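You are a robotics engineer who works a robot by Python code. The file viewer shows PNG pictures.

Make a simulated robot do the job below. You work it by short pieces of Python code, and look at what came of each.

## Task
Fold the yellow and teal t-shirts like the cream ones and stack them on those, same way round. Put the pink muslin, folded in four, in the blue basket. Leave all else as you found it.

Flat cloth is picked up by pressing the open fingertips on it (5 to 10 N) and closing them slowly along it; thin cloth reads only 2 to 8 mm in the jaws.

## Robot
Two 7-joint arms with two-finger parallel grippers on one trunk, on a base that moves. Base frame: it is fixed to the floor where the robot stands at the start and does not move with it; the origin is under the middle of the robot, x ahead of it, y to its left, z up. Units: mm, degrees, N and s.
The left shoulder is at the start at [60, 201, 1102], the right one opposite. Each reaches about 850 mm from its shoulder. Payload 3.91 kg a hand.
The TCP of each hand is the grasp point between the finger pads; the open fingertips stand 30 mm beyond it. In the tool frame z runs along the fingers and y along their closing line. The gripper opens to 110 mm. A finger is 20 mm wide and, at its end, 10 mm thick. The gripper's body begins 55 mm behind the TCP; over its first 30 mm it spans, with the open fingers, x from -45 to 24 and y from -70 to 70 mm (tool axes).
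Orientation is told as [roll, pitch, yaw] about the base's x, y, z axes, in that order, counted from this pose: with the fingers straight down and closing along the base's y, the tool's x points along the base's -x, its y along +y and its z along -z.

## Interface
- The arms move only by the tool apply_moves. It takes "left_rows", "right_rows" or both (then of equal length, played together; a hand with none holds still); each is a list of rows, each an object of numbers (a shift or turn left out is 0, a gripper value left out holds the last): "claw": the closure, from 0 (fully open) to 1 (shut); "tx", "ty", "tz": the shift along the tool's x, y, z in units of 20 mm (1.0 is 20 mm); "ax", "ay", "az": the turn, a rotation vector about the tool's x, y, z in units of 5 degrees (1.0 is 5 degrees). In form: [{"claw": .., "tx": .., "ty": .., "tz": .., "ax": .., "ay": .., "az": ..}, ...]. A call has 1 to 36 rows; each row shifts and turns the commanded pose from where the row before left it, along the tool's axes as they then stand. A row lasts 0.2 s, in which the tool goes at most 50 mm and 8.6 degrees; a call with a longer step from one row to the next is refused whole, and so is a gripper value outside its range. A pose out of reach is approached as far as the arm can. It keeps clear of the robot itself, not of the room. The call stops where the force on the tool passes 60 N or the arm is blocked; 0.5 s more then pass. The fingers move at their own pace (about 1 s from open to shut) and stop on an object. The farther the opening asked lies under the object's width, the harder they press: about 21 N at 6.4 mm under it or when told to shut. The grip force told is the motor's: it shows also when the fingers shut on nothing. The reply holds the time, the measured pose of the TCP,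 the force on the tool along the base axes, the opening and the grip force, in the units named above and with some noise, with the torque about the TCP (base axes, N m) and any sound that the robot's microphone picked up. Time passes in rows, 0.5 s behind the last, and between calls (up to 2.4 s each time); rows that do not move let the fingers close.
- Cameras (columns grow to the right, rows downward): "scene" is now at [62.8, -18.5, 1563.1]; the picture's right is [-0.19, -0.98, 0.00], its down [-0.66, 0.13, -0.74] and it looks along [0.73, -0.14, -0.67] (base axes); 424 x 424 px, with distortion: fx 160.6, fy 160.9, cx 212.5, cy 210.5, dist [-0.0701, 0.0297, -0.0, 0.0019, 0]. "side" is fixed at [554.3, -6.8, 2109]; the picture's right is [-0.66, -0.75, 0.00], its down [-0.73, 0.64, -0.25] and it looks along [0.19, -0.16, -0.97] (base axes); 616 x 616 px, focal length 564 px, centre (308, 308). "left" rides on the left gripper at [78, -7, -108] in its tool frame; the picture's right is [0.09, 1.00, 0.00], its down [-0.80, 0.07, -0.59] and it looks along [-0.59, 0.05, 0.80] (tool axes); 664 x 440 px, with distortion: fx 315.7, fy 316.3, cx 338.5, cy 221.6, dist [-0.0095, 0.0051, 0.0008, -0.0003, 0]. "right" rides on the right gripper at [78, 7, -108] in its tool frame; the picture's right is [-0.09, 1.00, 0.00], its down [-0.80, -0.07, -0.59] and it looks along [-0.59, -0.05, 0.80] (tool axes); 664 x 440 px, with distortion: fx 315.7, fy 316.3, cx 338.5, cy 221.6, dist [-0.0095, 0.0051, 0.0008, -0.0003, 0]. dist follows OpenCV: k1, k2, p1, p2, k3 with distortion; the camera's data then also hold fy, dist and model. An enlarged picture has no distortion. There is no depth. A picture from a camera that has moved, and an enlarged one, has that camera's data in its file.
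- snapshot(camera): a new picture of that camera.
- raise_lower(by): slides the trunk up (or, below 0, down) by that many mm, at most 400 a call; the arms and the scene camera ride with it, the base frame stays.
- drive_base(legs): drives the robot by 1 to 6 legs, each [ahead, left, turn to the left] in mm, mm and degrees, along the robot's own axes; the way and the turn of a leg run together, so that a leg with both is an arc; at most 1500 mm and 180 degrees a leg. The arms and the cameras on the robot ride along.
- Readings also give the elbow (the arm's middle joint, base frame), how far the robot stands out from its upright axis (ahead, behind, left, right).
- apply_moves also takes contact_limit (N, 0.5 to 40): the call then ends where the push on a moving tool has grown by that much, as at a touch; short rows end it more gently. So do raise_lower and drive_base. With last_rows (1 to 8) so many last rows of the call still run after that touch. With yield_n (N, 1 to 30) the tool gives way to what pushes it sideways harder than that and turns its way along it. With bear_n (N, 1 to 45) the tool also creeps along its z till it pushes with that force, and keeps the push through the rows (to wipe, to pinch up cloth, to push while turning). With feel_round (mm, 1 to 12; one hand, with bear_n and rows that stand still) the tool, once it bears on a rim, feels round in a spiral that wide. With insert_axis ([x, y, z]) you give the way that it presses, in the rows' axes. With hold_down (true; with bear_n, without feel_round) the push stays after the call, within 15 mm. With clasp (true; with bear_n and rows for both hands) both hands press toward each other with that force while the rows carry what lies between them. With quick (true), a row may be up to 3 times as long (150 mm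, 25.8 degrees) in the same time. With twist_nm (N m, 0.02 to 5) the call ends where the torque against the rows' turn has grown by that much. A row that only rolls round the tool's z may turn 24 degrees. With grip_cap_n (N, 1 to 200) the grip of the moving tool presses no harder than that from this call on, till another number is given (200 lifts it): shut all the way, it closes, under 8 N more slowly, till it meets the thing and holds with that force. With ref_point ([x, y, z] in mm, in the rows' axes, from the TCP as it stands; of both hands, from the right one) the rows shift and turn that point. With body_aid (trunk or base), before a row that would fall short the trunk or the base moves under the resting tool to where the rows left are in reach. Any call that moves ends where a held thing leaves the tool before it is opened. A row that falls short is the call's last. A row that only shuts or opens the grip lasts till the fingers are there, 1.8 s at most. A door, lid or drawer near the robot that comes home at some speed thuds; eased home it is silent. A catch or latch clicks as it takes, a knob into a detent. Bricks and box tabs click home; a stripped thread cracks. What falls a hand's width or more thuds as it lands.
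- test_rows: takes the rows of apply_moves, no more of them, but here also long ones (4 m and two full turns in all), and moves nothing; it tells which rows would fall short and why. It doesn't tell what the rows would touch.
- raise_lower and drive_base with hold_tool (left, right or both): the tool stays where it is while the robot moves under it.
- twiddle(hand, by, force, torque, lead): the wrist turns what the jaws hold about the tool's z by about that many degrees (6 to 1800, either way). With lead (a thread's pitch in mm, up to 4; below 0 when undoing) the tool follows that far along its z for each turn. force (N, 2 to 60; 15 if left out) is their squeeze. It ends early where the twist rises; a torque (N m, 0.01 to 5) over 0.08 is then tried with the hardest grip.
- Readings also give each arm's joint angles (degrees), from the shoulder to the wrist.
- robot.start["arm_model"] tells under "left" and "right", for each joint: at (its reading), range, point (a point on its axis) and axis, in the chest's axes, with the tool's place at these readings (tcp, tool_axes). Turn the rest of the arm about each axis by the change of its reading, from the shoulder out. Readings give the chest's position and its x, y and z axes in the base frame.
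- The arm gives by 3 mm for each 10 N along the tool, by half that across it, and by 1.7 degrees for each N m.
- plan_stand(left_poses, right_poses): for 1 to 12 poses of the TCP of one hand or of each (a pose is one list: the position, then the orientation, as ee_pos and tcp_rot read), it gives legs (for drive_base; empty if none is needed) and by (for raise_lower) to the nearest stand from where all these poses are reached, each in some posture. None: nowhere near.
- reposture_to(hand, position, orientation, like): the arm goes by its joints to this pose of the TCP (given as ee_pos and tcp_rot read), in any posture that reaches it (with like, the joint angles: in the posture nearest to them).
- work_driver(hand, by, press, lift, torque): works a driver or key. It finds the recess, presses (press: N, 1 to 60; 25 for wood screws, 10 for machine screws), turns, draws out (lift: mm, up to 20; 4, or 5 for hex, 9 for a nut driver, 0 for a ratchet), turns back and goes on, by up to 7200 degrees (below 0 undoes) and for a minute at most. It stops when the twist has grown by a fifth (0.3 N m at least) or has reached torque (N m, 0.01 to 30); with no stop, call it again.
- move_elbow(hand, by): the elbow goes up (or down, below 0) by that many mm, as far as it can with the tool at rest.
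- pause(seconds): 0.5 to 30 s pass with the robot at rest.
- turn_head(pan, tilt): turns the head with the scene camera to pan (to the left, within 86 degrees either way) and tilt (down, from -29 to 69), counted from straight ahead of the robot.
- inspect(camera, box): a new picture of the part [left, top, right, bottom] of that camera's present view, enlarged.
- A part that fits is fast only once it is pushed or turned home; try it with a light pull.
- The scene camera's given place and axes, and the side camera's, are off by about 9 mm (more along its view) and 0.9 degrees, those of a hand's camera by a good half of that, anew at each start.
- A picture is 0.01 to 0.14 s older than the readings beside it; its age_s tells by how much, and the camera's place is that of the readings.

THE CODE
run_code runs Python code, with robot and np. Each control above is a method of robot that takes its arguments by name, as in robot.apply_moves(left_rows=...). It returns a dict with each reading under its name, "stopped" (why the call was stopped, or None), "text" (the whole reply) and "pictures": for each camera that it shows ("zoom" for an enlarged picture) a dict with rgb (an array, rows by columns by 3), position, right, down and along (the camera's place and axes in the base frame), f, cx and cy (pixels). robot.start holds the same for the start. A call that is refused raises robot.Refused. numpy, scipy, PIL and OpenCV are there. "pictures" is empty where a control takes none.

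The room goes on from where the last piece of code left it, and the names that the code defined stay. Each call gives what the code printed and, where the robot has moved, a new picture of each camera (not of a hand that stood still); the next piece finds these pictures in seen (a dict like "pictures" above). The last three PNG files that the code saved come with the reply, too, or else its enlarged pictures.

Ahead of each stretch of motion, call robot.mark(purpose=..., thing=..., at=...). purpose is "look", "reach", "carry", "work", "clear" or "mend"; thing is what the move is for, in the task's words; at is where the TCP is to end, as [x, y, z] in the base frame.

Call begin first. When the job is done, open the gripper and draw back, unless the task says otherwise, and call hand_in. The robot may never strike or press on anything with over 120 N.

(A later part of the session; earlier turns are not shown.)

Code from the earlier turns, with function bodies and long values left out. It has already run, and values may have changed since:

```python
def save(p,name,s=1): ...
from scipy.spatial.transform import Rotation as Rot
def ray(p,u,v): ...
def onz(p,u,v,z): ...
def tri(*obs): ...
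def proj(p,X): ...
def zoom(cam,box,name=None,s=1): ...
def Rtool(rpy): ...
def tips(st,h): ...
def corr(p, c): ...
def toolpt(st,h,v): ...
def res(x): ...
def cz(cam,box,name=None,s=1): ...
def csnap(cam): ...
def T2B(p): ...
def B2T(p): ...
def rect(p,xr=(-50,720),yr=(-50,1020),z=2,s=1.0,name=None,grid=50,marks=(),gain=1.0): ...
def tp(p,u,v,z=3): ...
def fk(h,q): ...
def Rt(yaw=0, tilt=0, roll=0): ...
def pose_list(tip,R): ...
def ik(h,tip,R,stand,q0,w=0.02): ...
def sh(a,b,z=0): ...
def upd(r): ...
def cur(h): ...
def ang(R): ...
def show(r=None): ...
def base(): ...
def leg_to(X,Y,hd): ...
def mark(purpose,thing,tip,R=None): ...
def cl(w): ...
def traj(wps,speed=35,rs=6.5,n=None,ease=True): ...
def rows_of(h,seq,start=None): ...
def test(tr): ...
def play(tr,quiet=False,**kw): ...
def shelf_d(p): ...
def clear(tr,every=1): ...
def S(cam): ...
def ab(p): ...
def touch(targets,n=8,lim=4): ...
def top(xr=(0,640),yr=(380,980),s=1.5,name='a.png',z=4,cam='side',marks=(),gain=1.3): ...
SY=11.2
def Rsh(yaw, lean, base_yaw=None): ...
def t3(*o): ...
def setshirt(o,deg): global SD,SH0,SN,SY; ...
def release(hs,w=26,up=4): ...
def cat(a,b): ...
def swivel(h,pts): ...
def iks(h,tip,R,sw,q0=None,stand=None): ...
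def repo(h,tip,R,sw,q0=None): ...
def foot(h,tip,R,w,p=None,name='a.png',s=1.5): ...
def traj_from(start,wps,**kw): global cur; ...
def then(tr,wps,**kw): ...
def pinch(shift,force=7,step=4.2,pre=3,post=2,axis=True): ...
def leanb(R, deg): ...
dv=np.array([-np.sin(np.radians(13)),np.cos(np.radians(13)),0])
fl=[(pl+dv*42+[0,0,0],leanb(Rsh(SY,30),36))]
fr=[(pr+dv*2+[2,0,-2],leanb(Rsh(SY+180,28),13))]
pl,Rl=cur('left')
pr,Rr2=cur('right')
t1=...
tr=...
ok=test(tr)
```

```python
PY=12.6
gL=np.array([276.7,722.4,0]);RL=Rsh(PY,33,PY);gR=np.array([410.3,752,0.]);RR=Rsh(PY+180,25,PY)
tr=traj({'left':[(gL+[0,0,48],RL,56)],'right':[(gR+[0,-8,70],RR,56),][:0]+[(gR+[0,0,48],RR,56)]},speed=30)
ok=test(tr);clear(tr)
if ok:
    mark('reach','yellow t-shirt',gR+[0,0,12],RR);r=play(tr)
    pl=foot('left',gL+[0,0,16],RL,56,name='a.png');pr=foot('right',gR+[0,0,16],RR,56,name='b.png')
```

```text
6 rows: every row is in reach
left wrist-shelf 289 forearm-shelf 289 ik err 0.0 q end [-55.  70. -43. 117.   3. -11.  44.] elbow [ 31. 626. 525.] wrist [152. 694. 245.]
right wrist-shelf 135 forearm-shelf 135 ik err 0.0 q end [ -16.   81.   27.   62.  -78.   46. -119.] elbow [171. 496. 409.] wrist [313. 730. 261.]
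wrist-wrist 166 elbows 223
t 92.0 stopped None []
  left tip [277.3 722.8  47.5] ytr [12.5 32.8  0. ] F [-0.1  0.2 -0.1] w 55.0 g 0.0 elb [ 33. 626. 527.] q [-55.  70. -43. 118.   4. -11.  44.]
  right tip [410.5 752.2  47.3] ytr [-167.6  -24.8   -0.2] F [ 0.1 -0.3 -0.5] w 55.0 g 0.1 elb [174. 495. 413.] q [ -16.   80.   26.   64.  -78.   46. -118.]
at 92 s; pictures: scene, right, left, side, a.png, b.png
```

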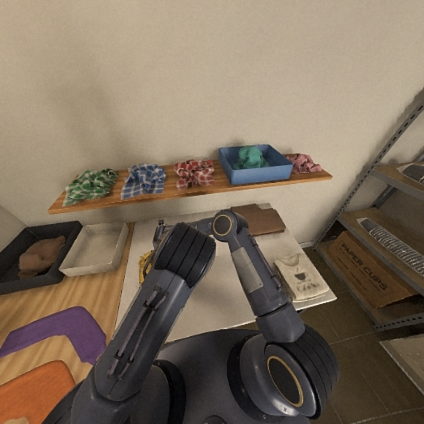

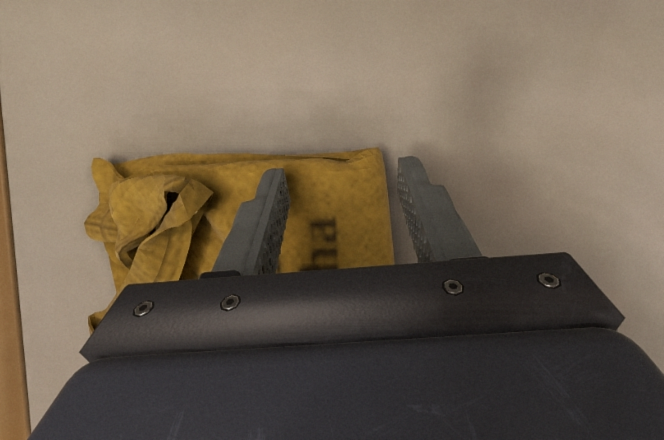

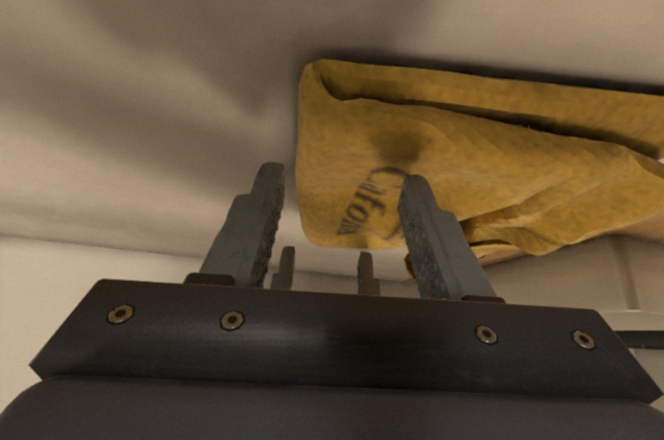

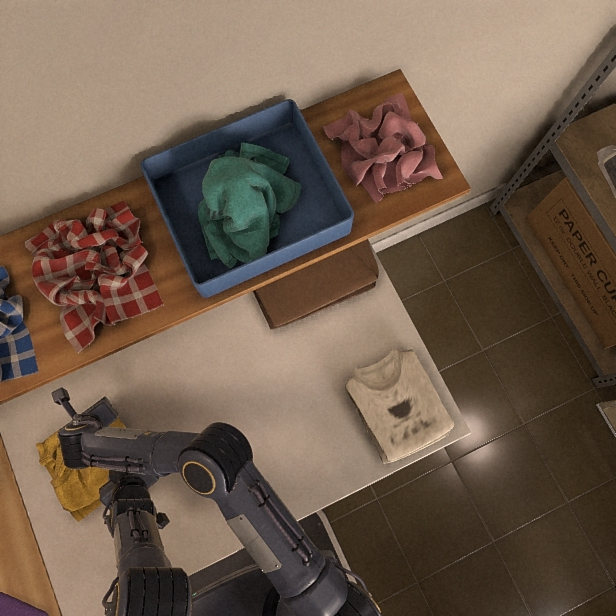

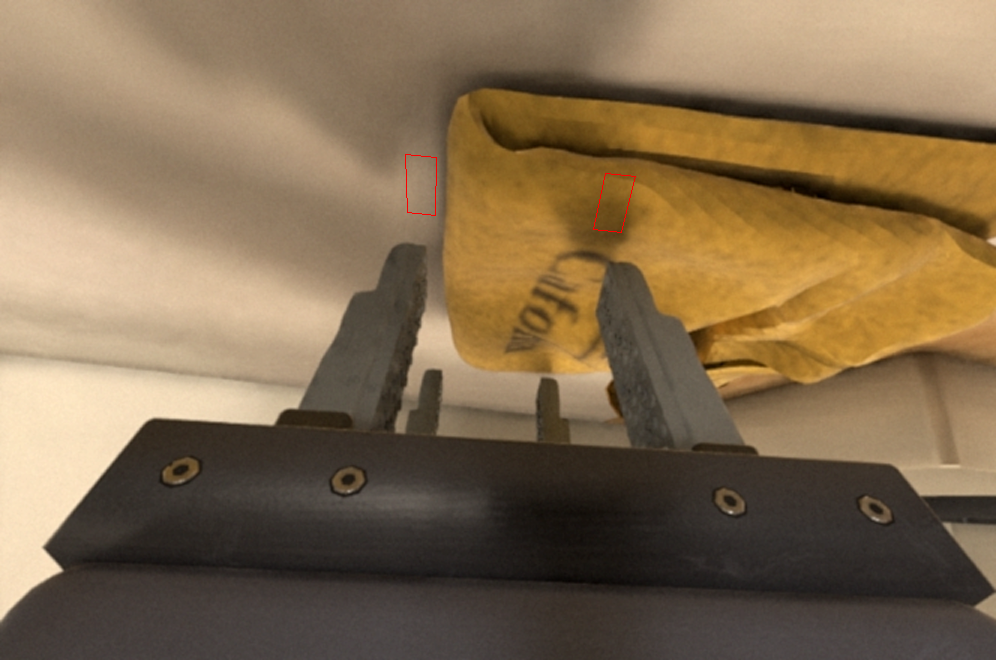

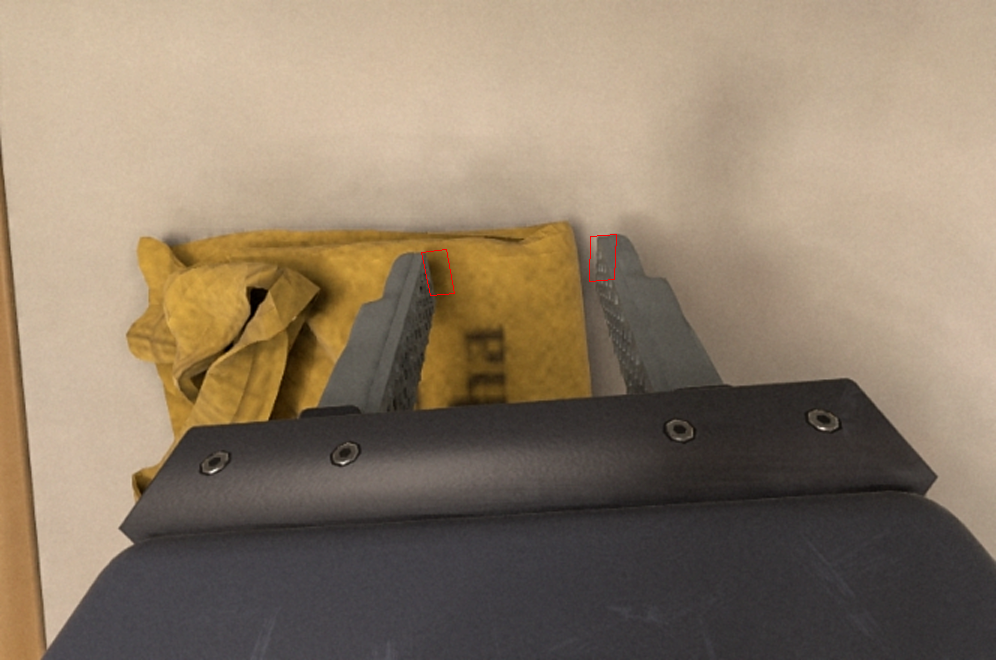

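```python
setshirt((303,888),PY)
RL=leanb(RL,-3);RR=leanb(RR,-3)
tr=traj({'left':[(gL+[0,0,26],RL,None)],'right':[(gR+[0,0,25],RR,None)]},speed=12,ease=False)
for h,g,R,dz in(('left',gL,RL,0),('right',gR,RR,-1)):
    tr[h]+=[(g+[0,0,z+dz],R,None) for z in(21,17,14,11,8)]
r=play(tr,contact_limit=5)
mark('work','yellow t-shirt',gR+[0,25,12],RR)
r=pinch({'left':1,'right':-1},force=7,step=5.1,pre=3,post=3)
zoom('left',[200,60,500,260],'a.png',1.4);zoom('right',[220,100,520,280],'b.png',1.4)
```

```text
t 94.4 stopped stopped in row 7 (left hand): the force on the tool changed by as much as was asked; the commanded pose now lies on the row's line, as far along as the tool got []
  left tip [276.3 721.8  15.9] ytr [10.7 33.3  3.9] F [0.3 0.4 3.1] w 55.0 g 0.2 elb [ 34. 596. 489.] q [-57.  78. -43. 115.   8. -11.  45.]
  right tip [410.3 751.9  15.5] ytr [-168.8  -25.2   -3.4] F [-0.3 -0.6  2.5] w 55.0 g 0.0 elb [180. 489. 393.] q [ -14.   83.   26.   64.  -82.   41. -115.]
t 98.3 stopped None []
  left tip [274.6 744.9  15.8] ytr [10.7 33.5  3.6] F [ 0.6 -2.4  9.7] w 9.4 g 15.3 elb [ 51. 612. 492.] q [-53.  76. -43. 117.   6. -15.  44.]
  right tip [406.7 776.2  15.9] ytr [-168.7  -25.    -2.9] F [-0.  -2.7  6.5] w 11.7 g 16.9 elb [177. 511. 386.] q [ -17.   86.   27.   60.  -80.   44. -116.]
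at 99 s; pictures: scene, right, left, side, a.png, b.png
```

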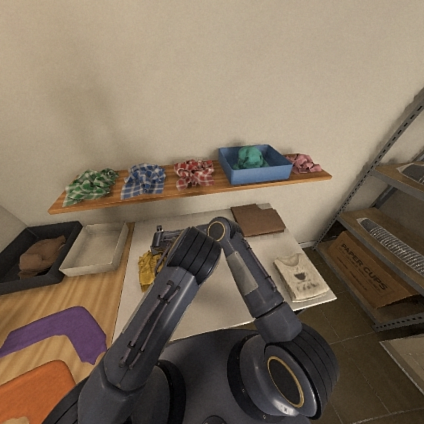

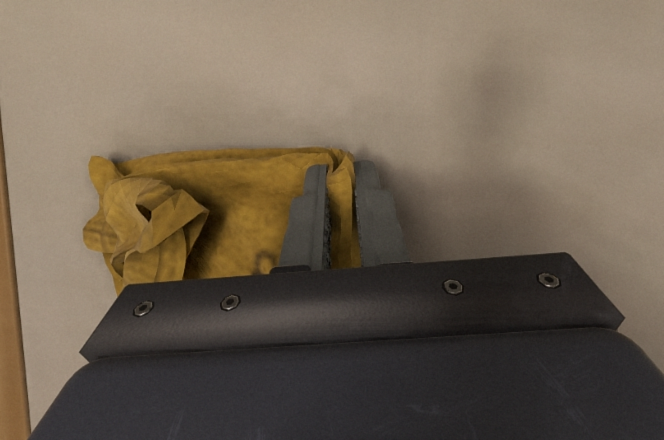

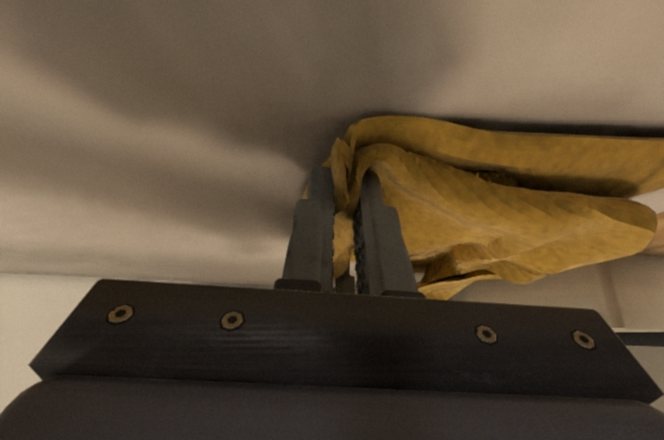

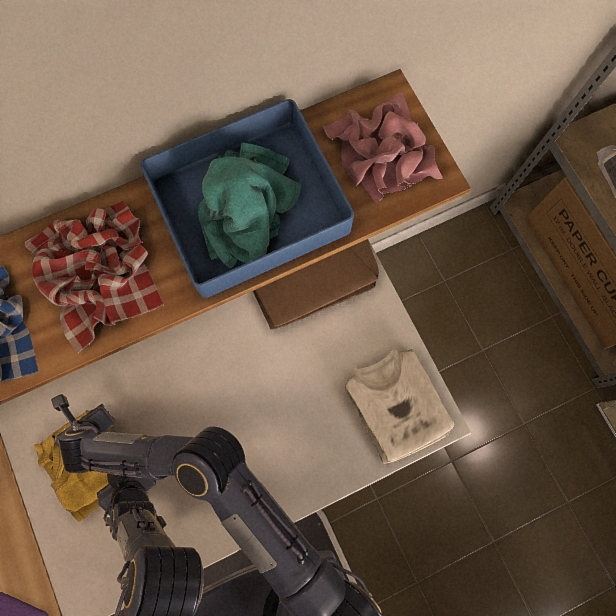

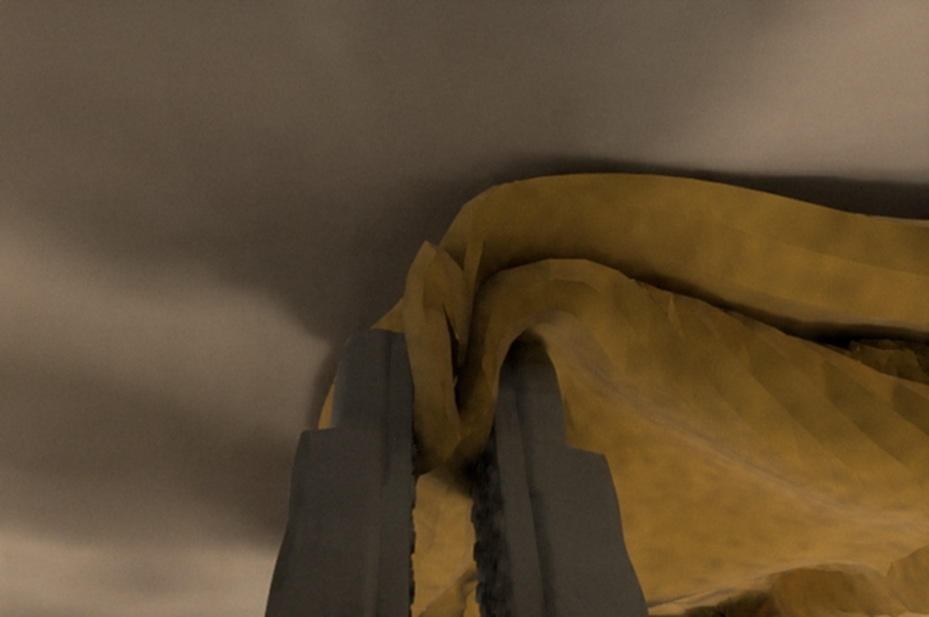

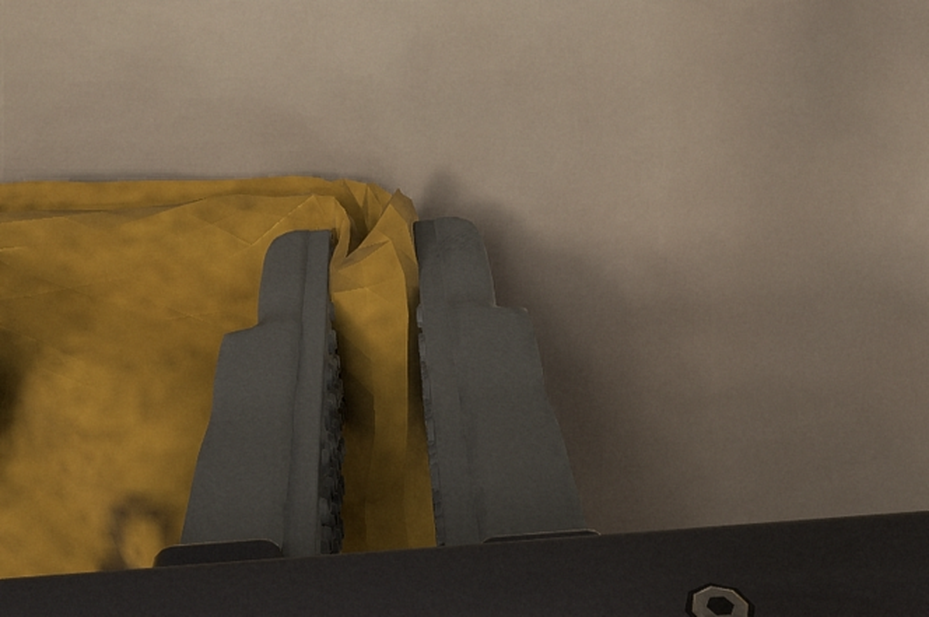

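```python
def pair_frame():
    pl,Rl=cur('left');pr,Rr_=cur('right');c_=(pl+pr)/2
    return c_,{'left':(pl-c_,Rl),'right':(pr-c_,Rr_)}
def pair_pose(PF,c_,turn=0,lean=0,spread=0,axis=None):
    # rigid motion of both grips: lean about the line through the tips (left->right, right-hand rule), then turn about z
    d=PF['right'][0]-PF['left'][0];d=d/np.linalg.norm(d)
    Q=(Rot.from_euler('z',turn,degrees=True)*Rot.from_rotvec(d*np.radians(lean))).as_matrix()
    return {h:(np.array(c_,float)+Q@(o+d*spread/2*(1 if h=='right' else -1)),Q@R) for h,(o,R) in PF.items()}
def pair_wps(PF,lst):
    P=[pair_pose(PF,*x) for x in lst];return {h:[p[h] for p in P] for h in PF}
c0_,PF=pair_frame();print(c0_,np.degrees(np.arctan2(*(PF['right'][0]-PF['left'][0])[[1,0]])))
d0=np.degrees(np.arctan2(*(PF['right'][0]-PF['left'][0])[[1,0]]))
T90=-90-d0
lst=[(c0_+[-8,20,70],0,0),(c0_+[-45,45,160],-12,0),(np.array([250,760,260.]),-40,0),(np.array([250,640,320.]),-75,5),(np.array([270,560,330.]),T90,10)]
tr=traj(pair_wps(PF,lst),speed=30,rs=6);ok=test(tr);clear(tr,2)
print(pair_pose(PF,[270,560,330],T90,10)['left'][1][:,2])
```

```text
[340.66456317 760.56318889  15.88918796] 13.31779423141259
24 rows: every row is in reach
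left wrist-shelf 241 forearm-shelf 241 ik err 0.0 q end [-47.  25. -36.  99.  33.  50. -98.] elbow [-54. 837. 651.] wrist [219. 762. 521.]
right wrist-shelf 129 forearm-shelf 129 ik err 0.0 q end [-18.  31.  19.  90. -53.  86. -38.] elbow [ 14. 379. 619.] wrist [223. 596. 538.]
wrist-wrist 165 elbows 201
[ 0.18159205 -0.55312493 -0.8130665 ]
at 99 s; pictures: scene, side
```

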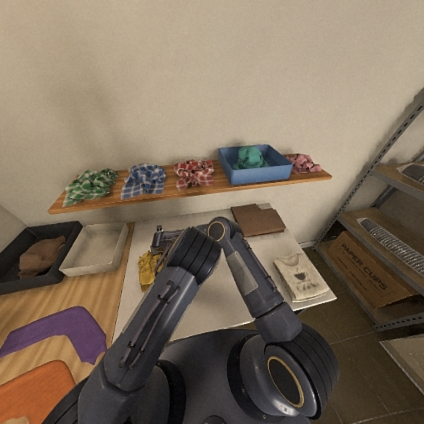

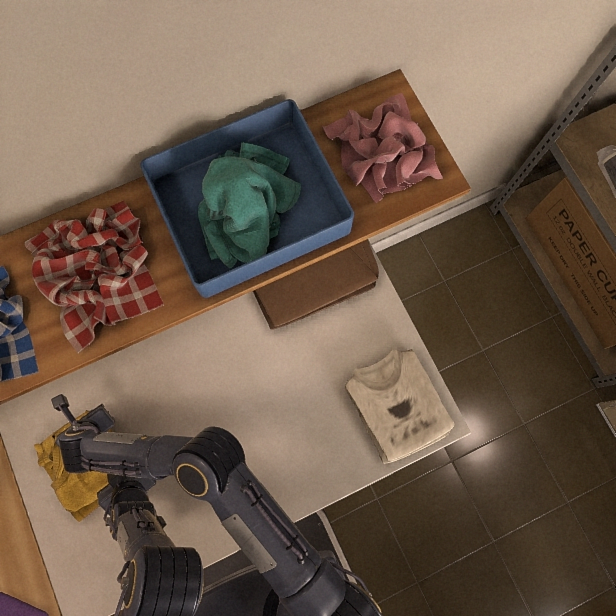

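```python
def hand_pts(h,tip,R):
    s=-1 if h=='left' else 1
    P=[[78+a,7*s+b,-138+c_] for a in(-22,22) for b in(-18,18) for c_ in(-22,22)]+[[x,y,z] for x in(-45,24) for y in(-70,70) for z in(-85,-135)]
    return np.array(tip)+np.array(P)@R.T
def hclear(tr):
    for h,s in tr.items():
        P=np.concatenate([hand_pts(h,t,R) for t,R,w in s]);print(h,'hand-shelf',round(min(shelf_d(p) for p in P)),'lowest body z',round(P[:,2].min()))
lst=[(c0_+[-20,18,65],0,0),(c0_+[-85,35,150],-14,0),(np.array([215,750,255.]),-42,0),(np.array([230,640,315.]),-76,5),(np.array([270,560,330.]),T90,10)]
tr=traj(pair_wps(PF,lst),speed=30,rs=6);ok=test(tr);clear(tr,2);hclear(tr)
if ok:
    mark('carry','yellow t-shirt',tr['right'][-1][0],tr['right'][-1][1]);r=play(tr)
    zoom('scene',[130,160,290,320],'a.png',2)
```

```text
24 rows: every row is in reach
left wrist-shelf 269 forearm-shelf 269 ik err 60.0 q end [-129.  -46.  -90.  113.  -50.   44.  -38.] elbow [   1. 1089.  484.] wrist [170. 827. 491.]
right wrist-shelf 144 forearm-shelf 144 ik err 0.0 q end [-19.  30.  18.  90. -52.  85. -38.] elbow [ 12. 380. 621.] wrist [221. 596. 538.]
wrist-wrist 163 elbows 200
left hand-shelf 93 lowest body z 66
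right hand-shelf 60 lowest body z 81
t 104.2 stopped None []
  left tip [270.2 629.5 326.9] ytr [-99.1  32.8  15.2] F [ 0.  -0.9 -0.4] w 8.2 g 14.0 elb [-51. 814. 651.] q [ -53.   28.  -45.   98.   40.   53. -105.]
  right tip [271.3 491.3 326.6] ytr [ 83.9 -24.3 -13.6] F [ 0.3  0.7 -0.1] w 9.8 g 13.3 elb [ 12. 378. 622.] q [-19.  30.  17.  91. -52.  85. -37.]
at 104 s; pictures: scene, right, left, side, a.png
```

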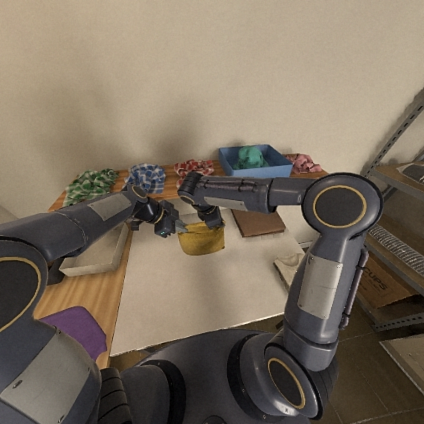

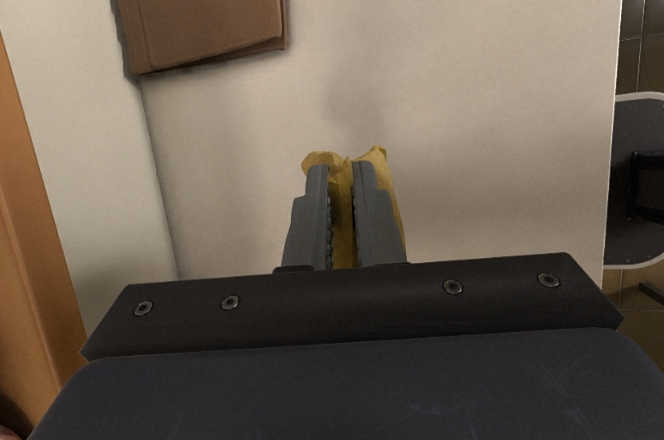

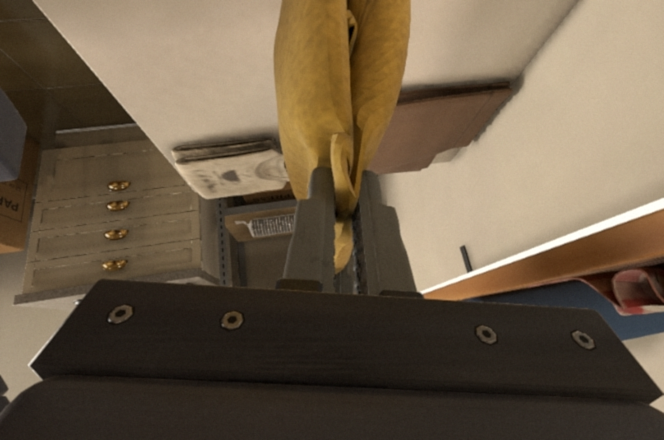

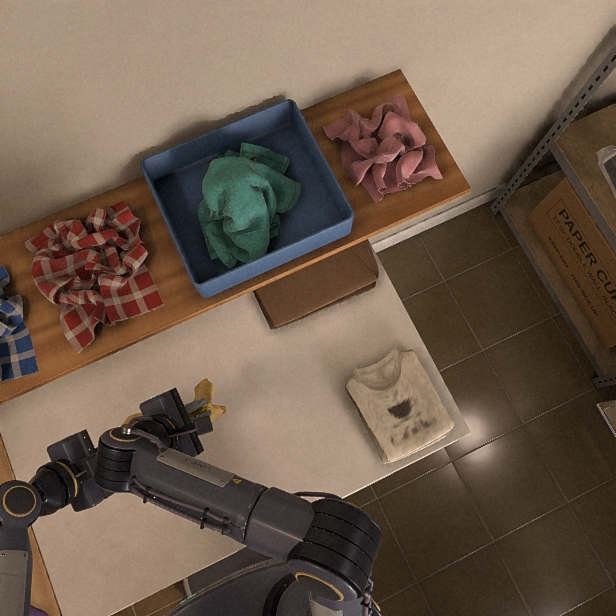

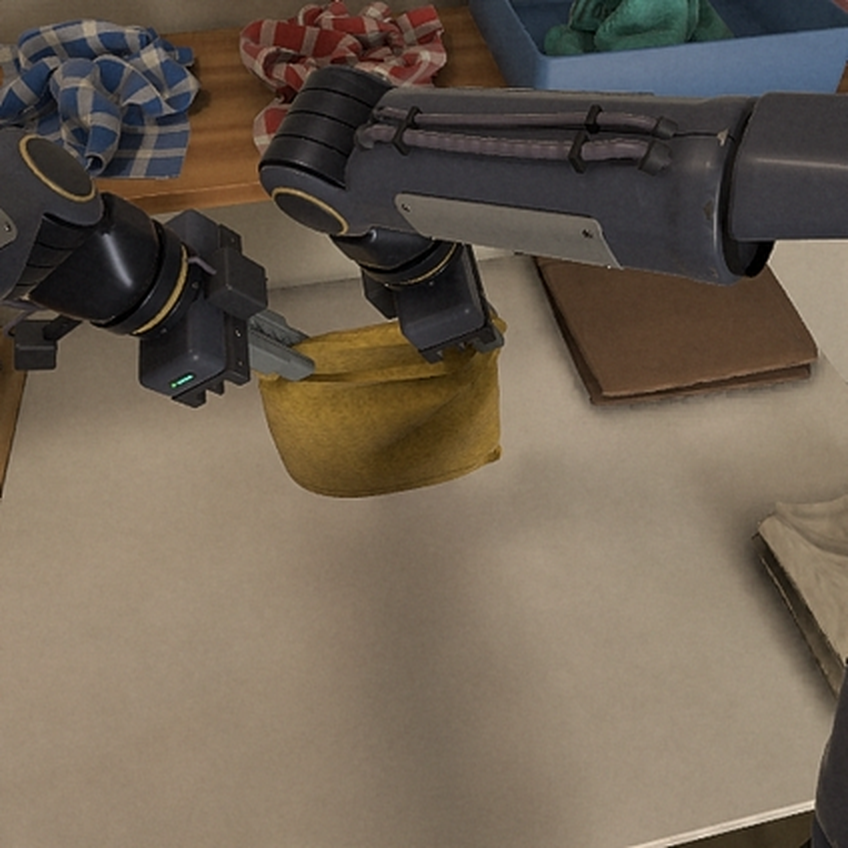

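```python
lg=leg_to(-385,200,0);print(lg)
mark('carry','yellow t-shirt',[262,50,275])
r=upd(robot.drive_base(legs=[lg]));show(r);print(base())
zoom('scene',[130,160,290,320],'a.png',2);zoom('side',[300,330,520,550],'b.png',1.5)
```

```text
[-175.79552470904093, -429.2191048530373, -0.09999999999999964]
t 107.0 stopped None []
  left tip [ 91.5 194.8 327.1] ytr [-99.3  32.5  15.1] F [ 0.1 -1.4 -0.2] w 8.2 g 13.5 elb [-228.  383.  651.] q [ -53.   28.  -45.   98.   40.   53. -105.]
  right tip [ 91.3  56.4 326.4] ytr [ 83.5 -24.2 -13.6] F [-0.   0.5  0.1] w 9.8 g 13.8 elb [-167.  -52.  621.] q [-19.  30.  17.  91. -52.  85. -37.]
[-382.08010699  202.35877012   -0.3         327.3       ]
at 108 s; pictures: scene, right, left, side, a.png, b.png
```

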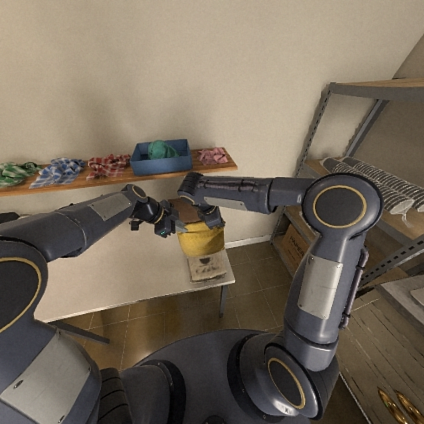

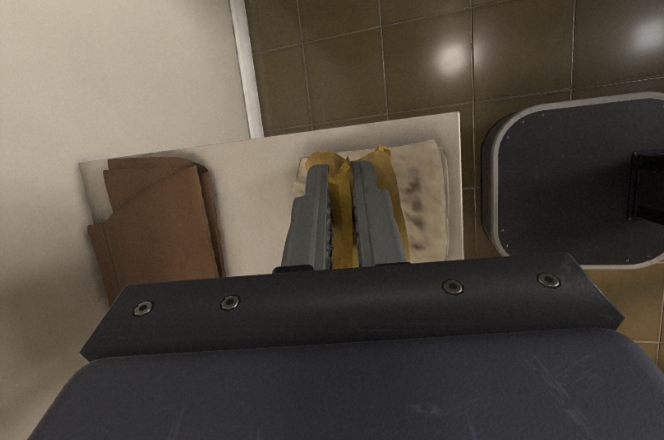

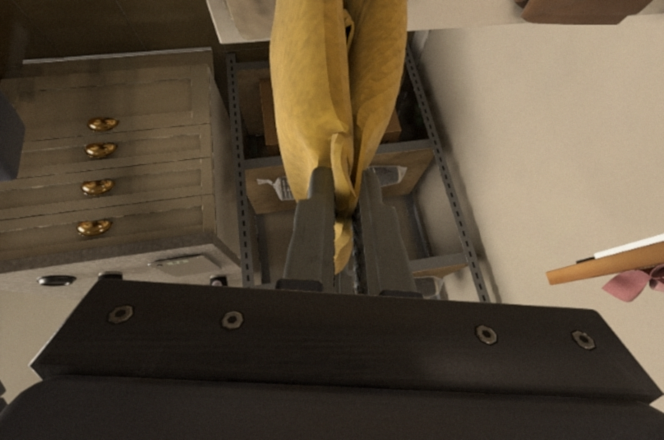

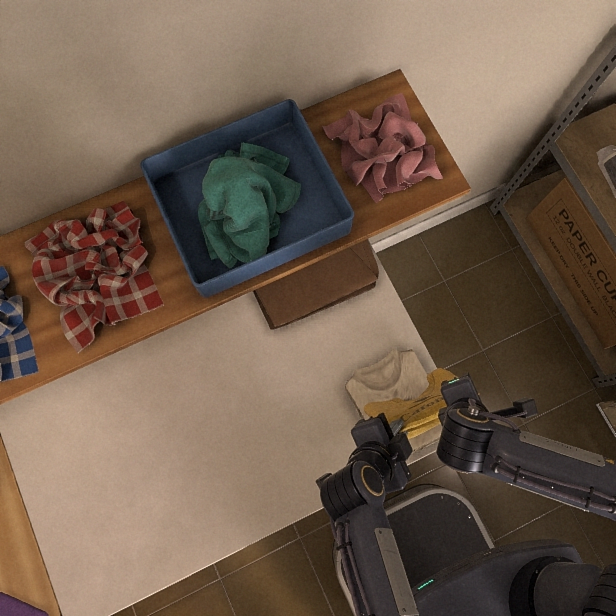

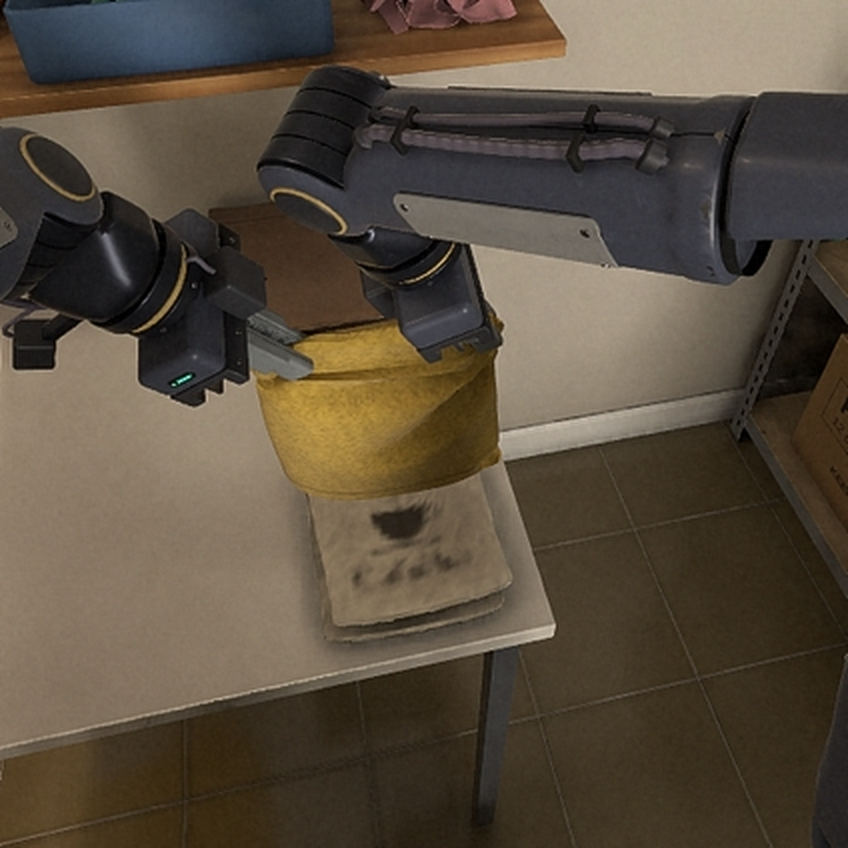

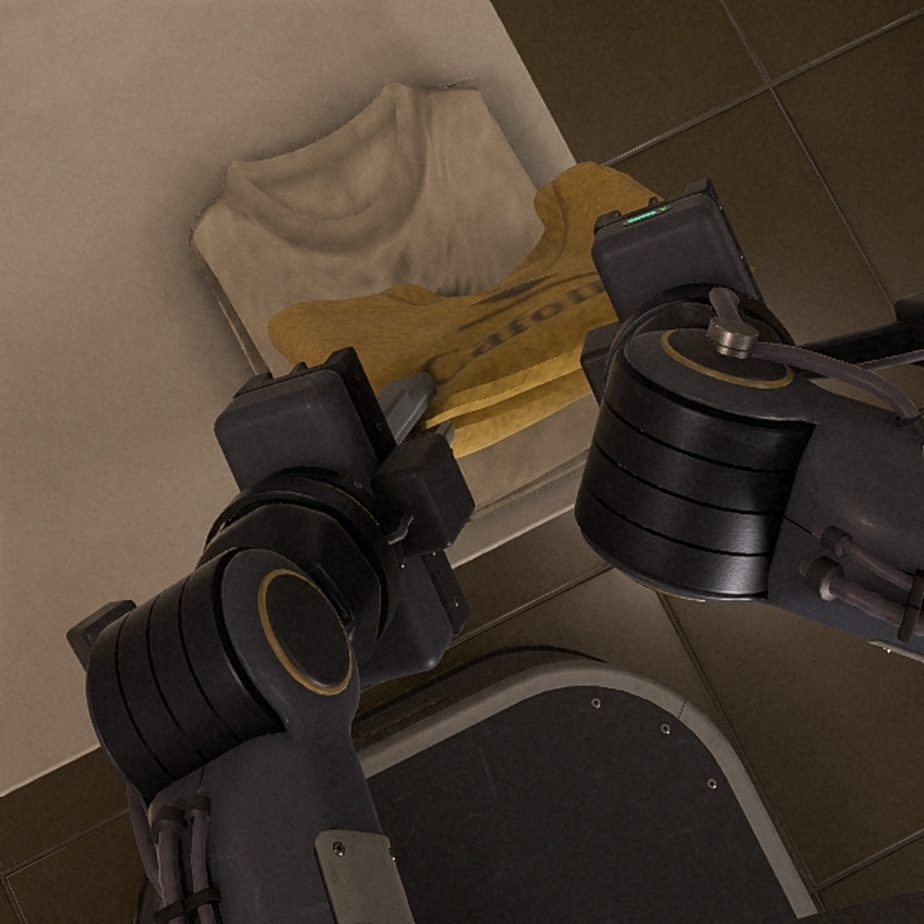

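```python
c0_,PF=pair_frame();print(c0_)
lst=[(np.array([200,121,315.]),2,0),(np.array([262,121,278.]),2,0),(np.array([246,121,243.]),2,4),(np.array([200,119,203.]),2,12),(np.array([140,117,160.]),2,22)]
tr=traj(pair_wps(PF,lst),speed=20,rs=5);ok=test(tr);clear(tr,3);hclear(tr)
full=then(tr,pair_wps(PF,[(np.array([85,115,112.]),2,34),(np.array([45,114,70.]),2,45)]),speed=20);test(full);clear(full,3);hclear(full)
if ok:
    r=play(tr)
    pa=top(xr=(-30,330),yr=(-40,300),s=2.5,z=45);zoom('scene',[150,190,260,300],'b.png',2)
```

```text
[ 91.41148831 125.57669615 326.73775192]
20 rows: every row is in reach
left wrist-shelf 222 forearm-shelf 222 ik err 0.0 q end [   5.   45.   23.  112.   41.   -7. -139.] elbow [-84. 505. 545.] wrist [ 33. 313. 328.]
right wrist-shelf 228 forearm-shelf 228 ik err 0.0 q end [-16.  45.   7. 108. -89.  56.   5.] elbow [-97. -20. 577.] wrist [ 29. 143. 342.]
wrist-wrist 170 elbows 338
left hand-shelf 104 lowest body z 168
right hand-shelf 99 lowest body z 169
29 rows: every row is in reach
left wrist-shelf 222 forearm-shelf 222 ik err 0.0 q end [  23.   77.   30.  132.   -9.  -64. -135.] elbow [-18. 548. 358.] wrist [-119.  308.  185.]
right wrist-shelf 228 forearm-shelf 228 ik err 0.0 q end [ -19.   69.    4.  130. -126.   84.   70.] elbow [-27.  56. 478.] wrist [-128.  139.  194.]
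wrist-wrist 170 elbows 338
left hand-shelf 104 lowest body z 43
right hand-shelf 99 lowest body z 43
t 114.9 stopped None []
  left tip [138.6 187.9 159.9] ytr [-109.5   26.8   39.5] F [ 0.6 -1.1 -0.1] w 8.2 g 13.4 elb [-77. 546. 507.] q [  17.   50.   38.  114.   56.  -16. -163.]
  right tip [142.7  49.5 159.3] ytr [ 76.7 -20.1 -36.7] F [0.5 0.6 0.2] w 9.0 g 20.4 elb [-103.   -8.  581.] q [-20.  45.   3. 110. -89.  54.   8.]
at 115 s; pictures: scene, right, left, side, a.png, b.png
```

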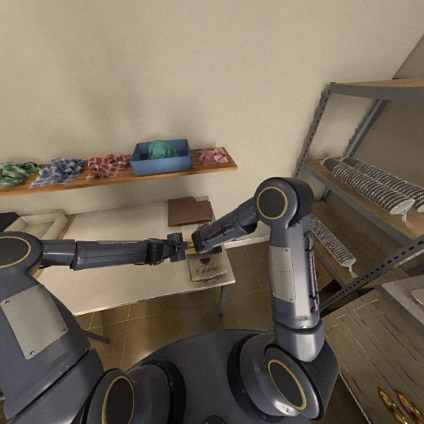

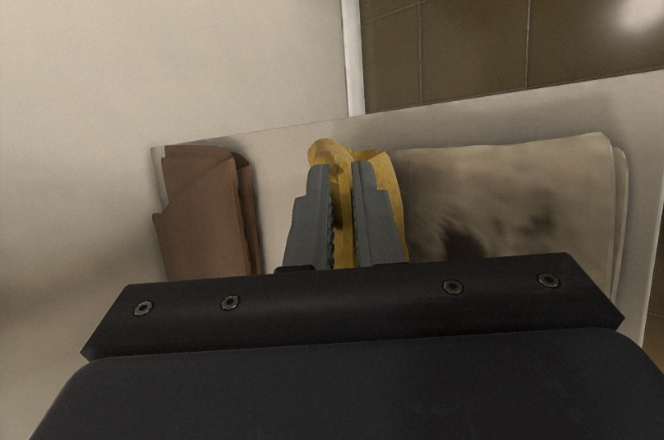

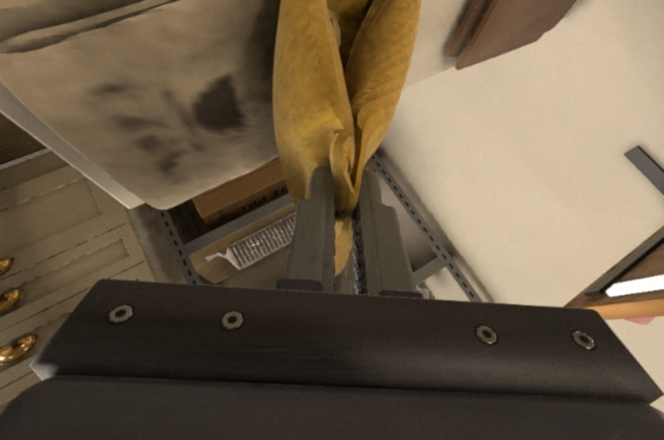

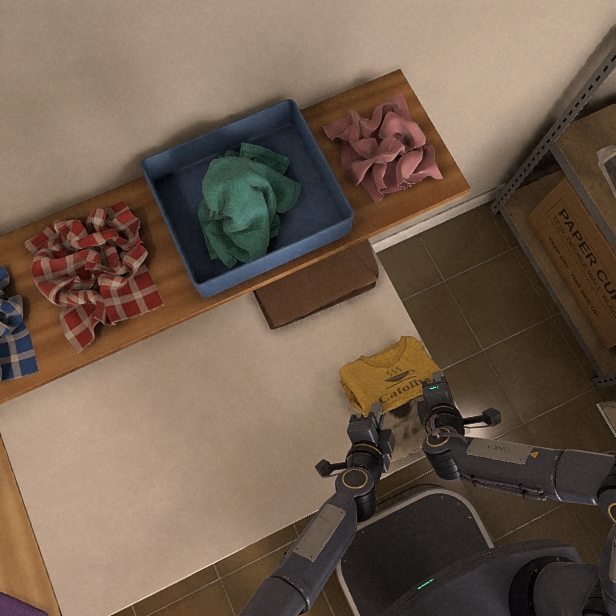

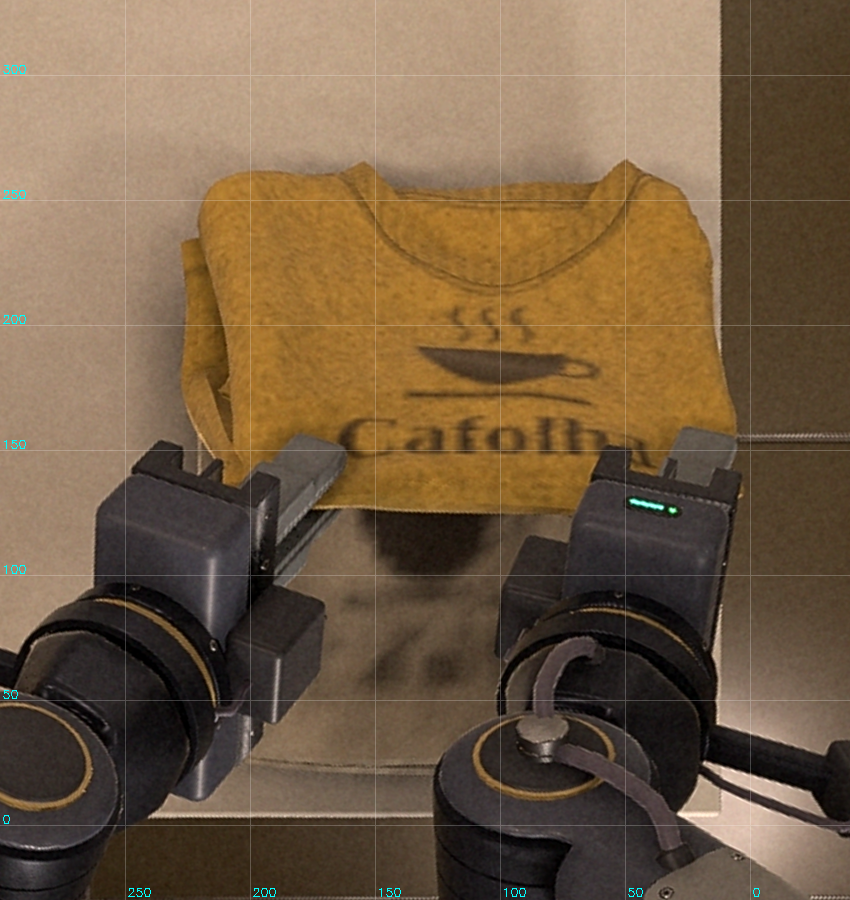

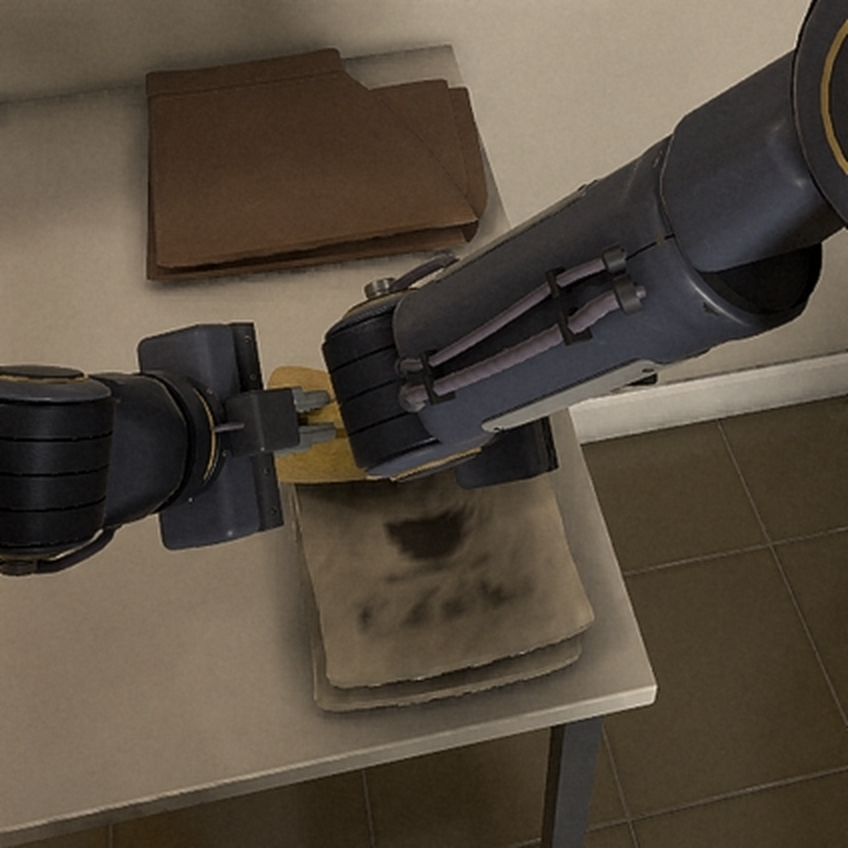

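```python
lst=[(np.array([95,123,115.]),2,34),(np.array([58,126,62.]),2,47)]
tr=traj(pair_wps(PF,lst),speed=16,rs=4);ok=test(tr);clear(tr,2);hclear(tr)
if ok:
    mark('carry','yellow t-shirt',*tr['right'][-1][:2]);r=play(tr)
    pa=top(xr=(-30,330),yr=(-40,300),s=2.5,z=55);zoom('scene',[150,200,260,310],'b.png',2)
```

```text
11 rows: every row is in reach
left wrist-shelf 401 forearm-shelf 401 ik err 0.0 q end [  39.   87.   38.  130.  -14.  -60. -154.] elbow [-59. 608. 270.] wrist [-116.  320.  163.]
right wrist-shelf 404 forearm-shelf 404 ik err 0.0 q end [ -25.   74.   -1.  126. -125.   83.   75.] elbow [-29.  94. 463.] wrist [-125.  150.  171.]
wrist-wrist 170 elbows 549
left hand-shelf 285 lowest body z 32
right hand-shelf 281 lowest body z 32
t 118.8 stopped None []
  left tip [ 55.6 195.1  63. ] ytr [-118.7   15.4   63.9] F [ 0.6 -1.2  0.8] w 8.2 g 13.3 elb [-53. 599. 288.] q [  37.   85.   35.  130.  -16.  -61. -149.]
  right tip [60.9 56.  61.6] ytr [ 69.4 -11.7 -61.7] F [0.5 1.  0.3] w 9.0 g 18.8 elb [-36. 101. 466.] q [ -27.   74.   -2.  126. -124.   82.   77.]
at 120 s; pictures: scene, right, left, side, a.png, b.png
```

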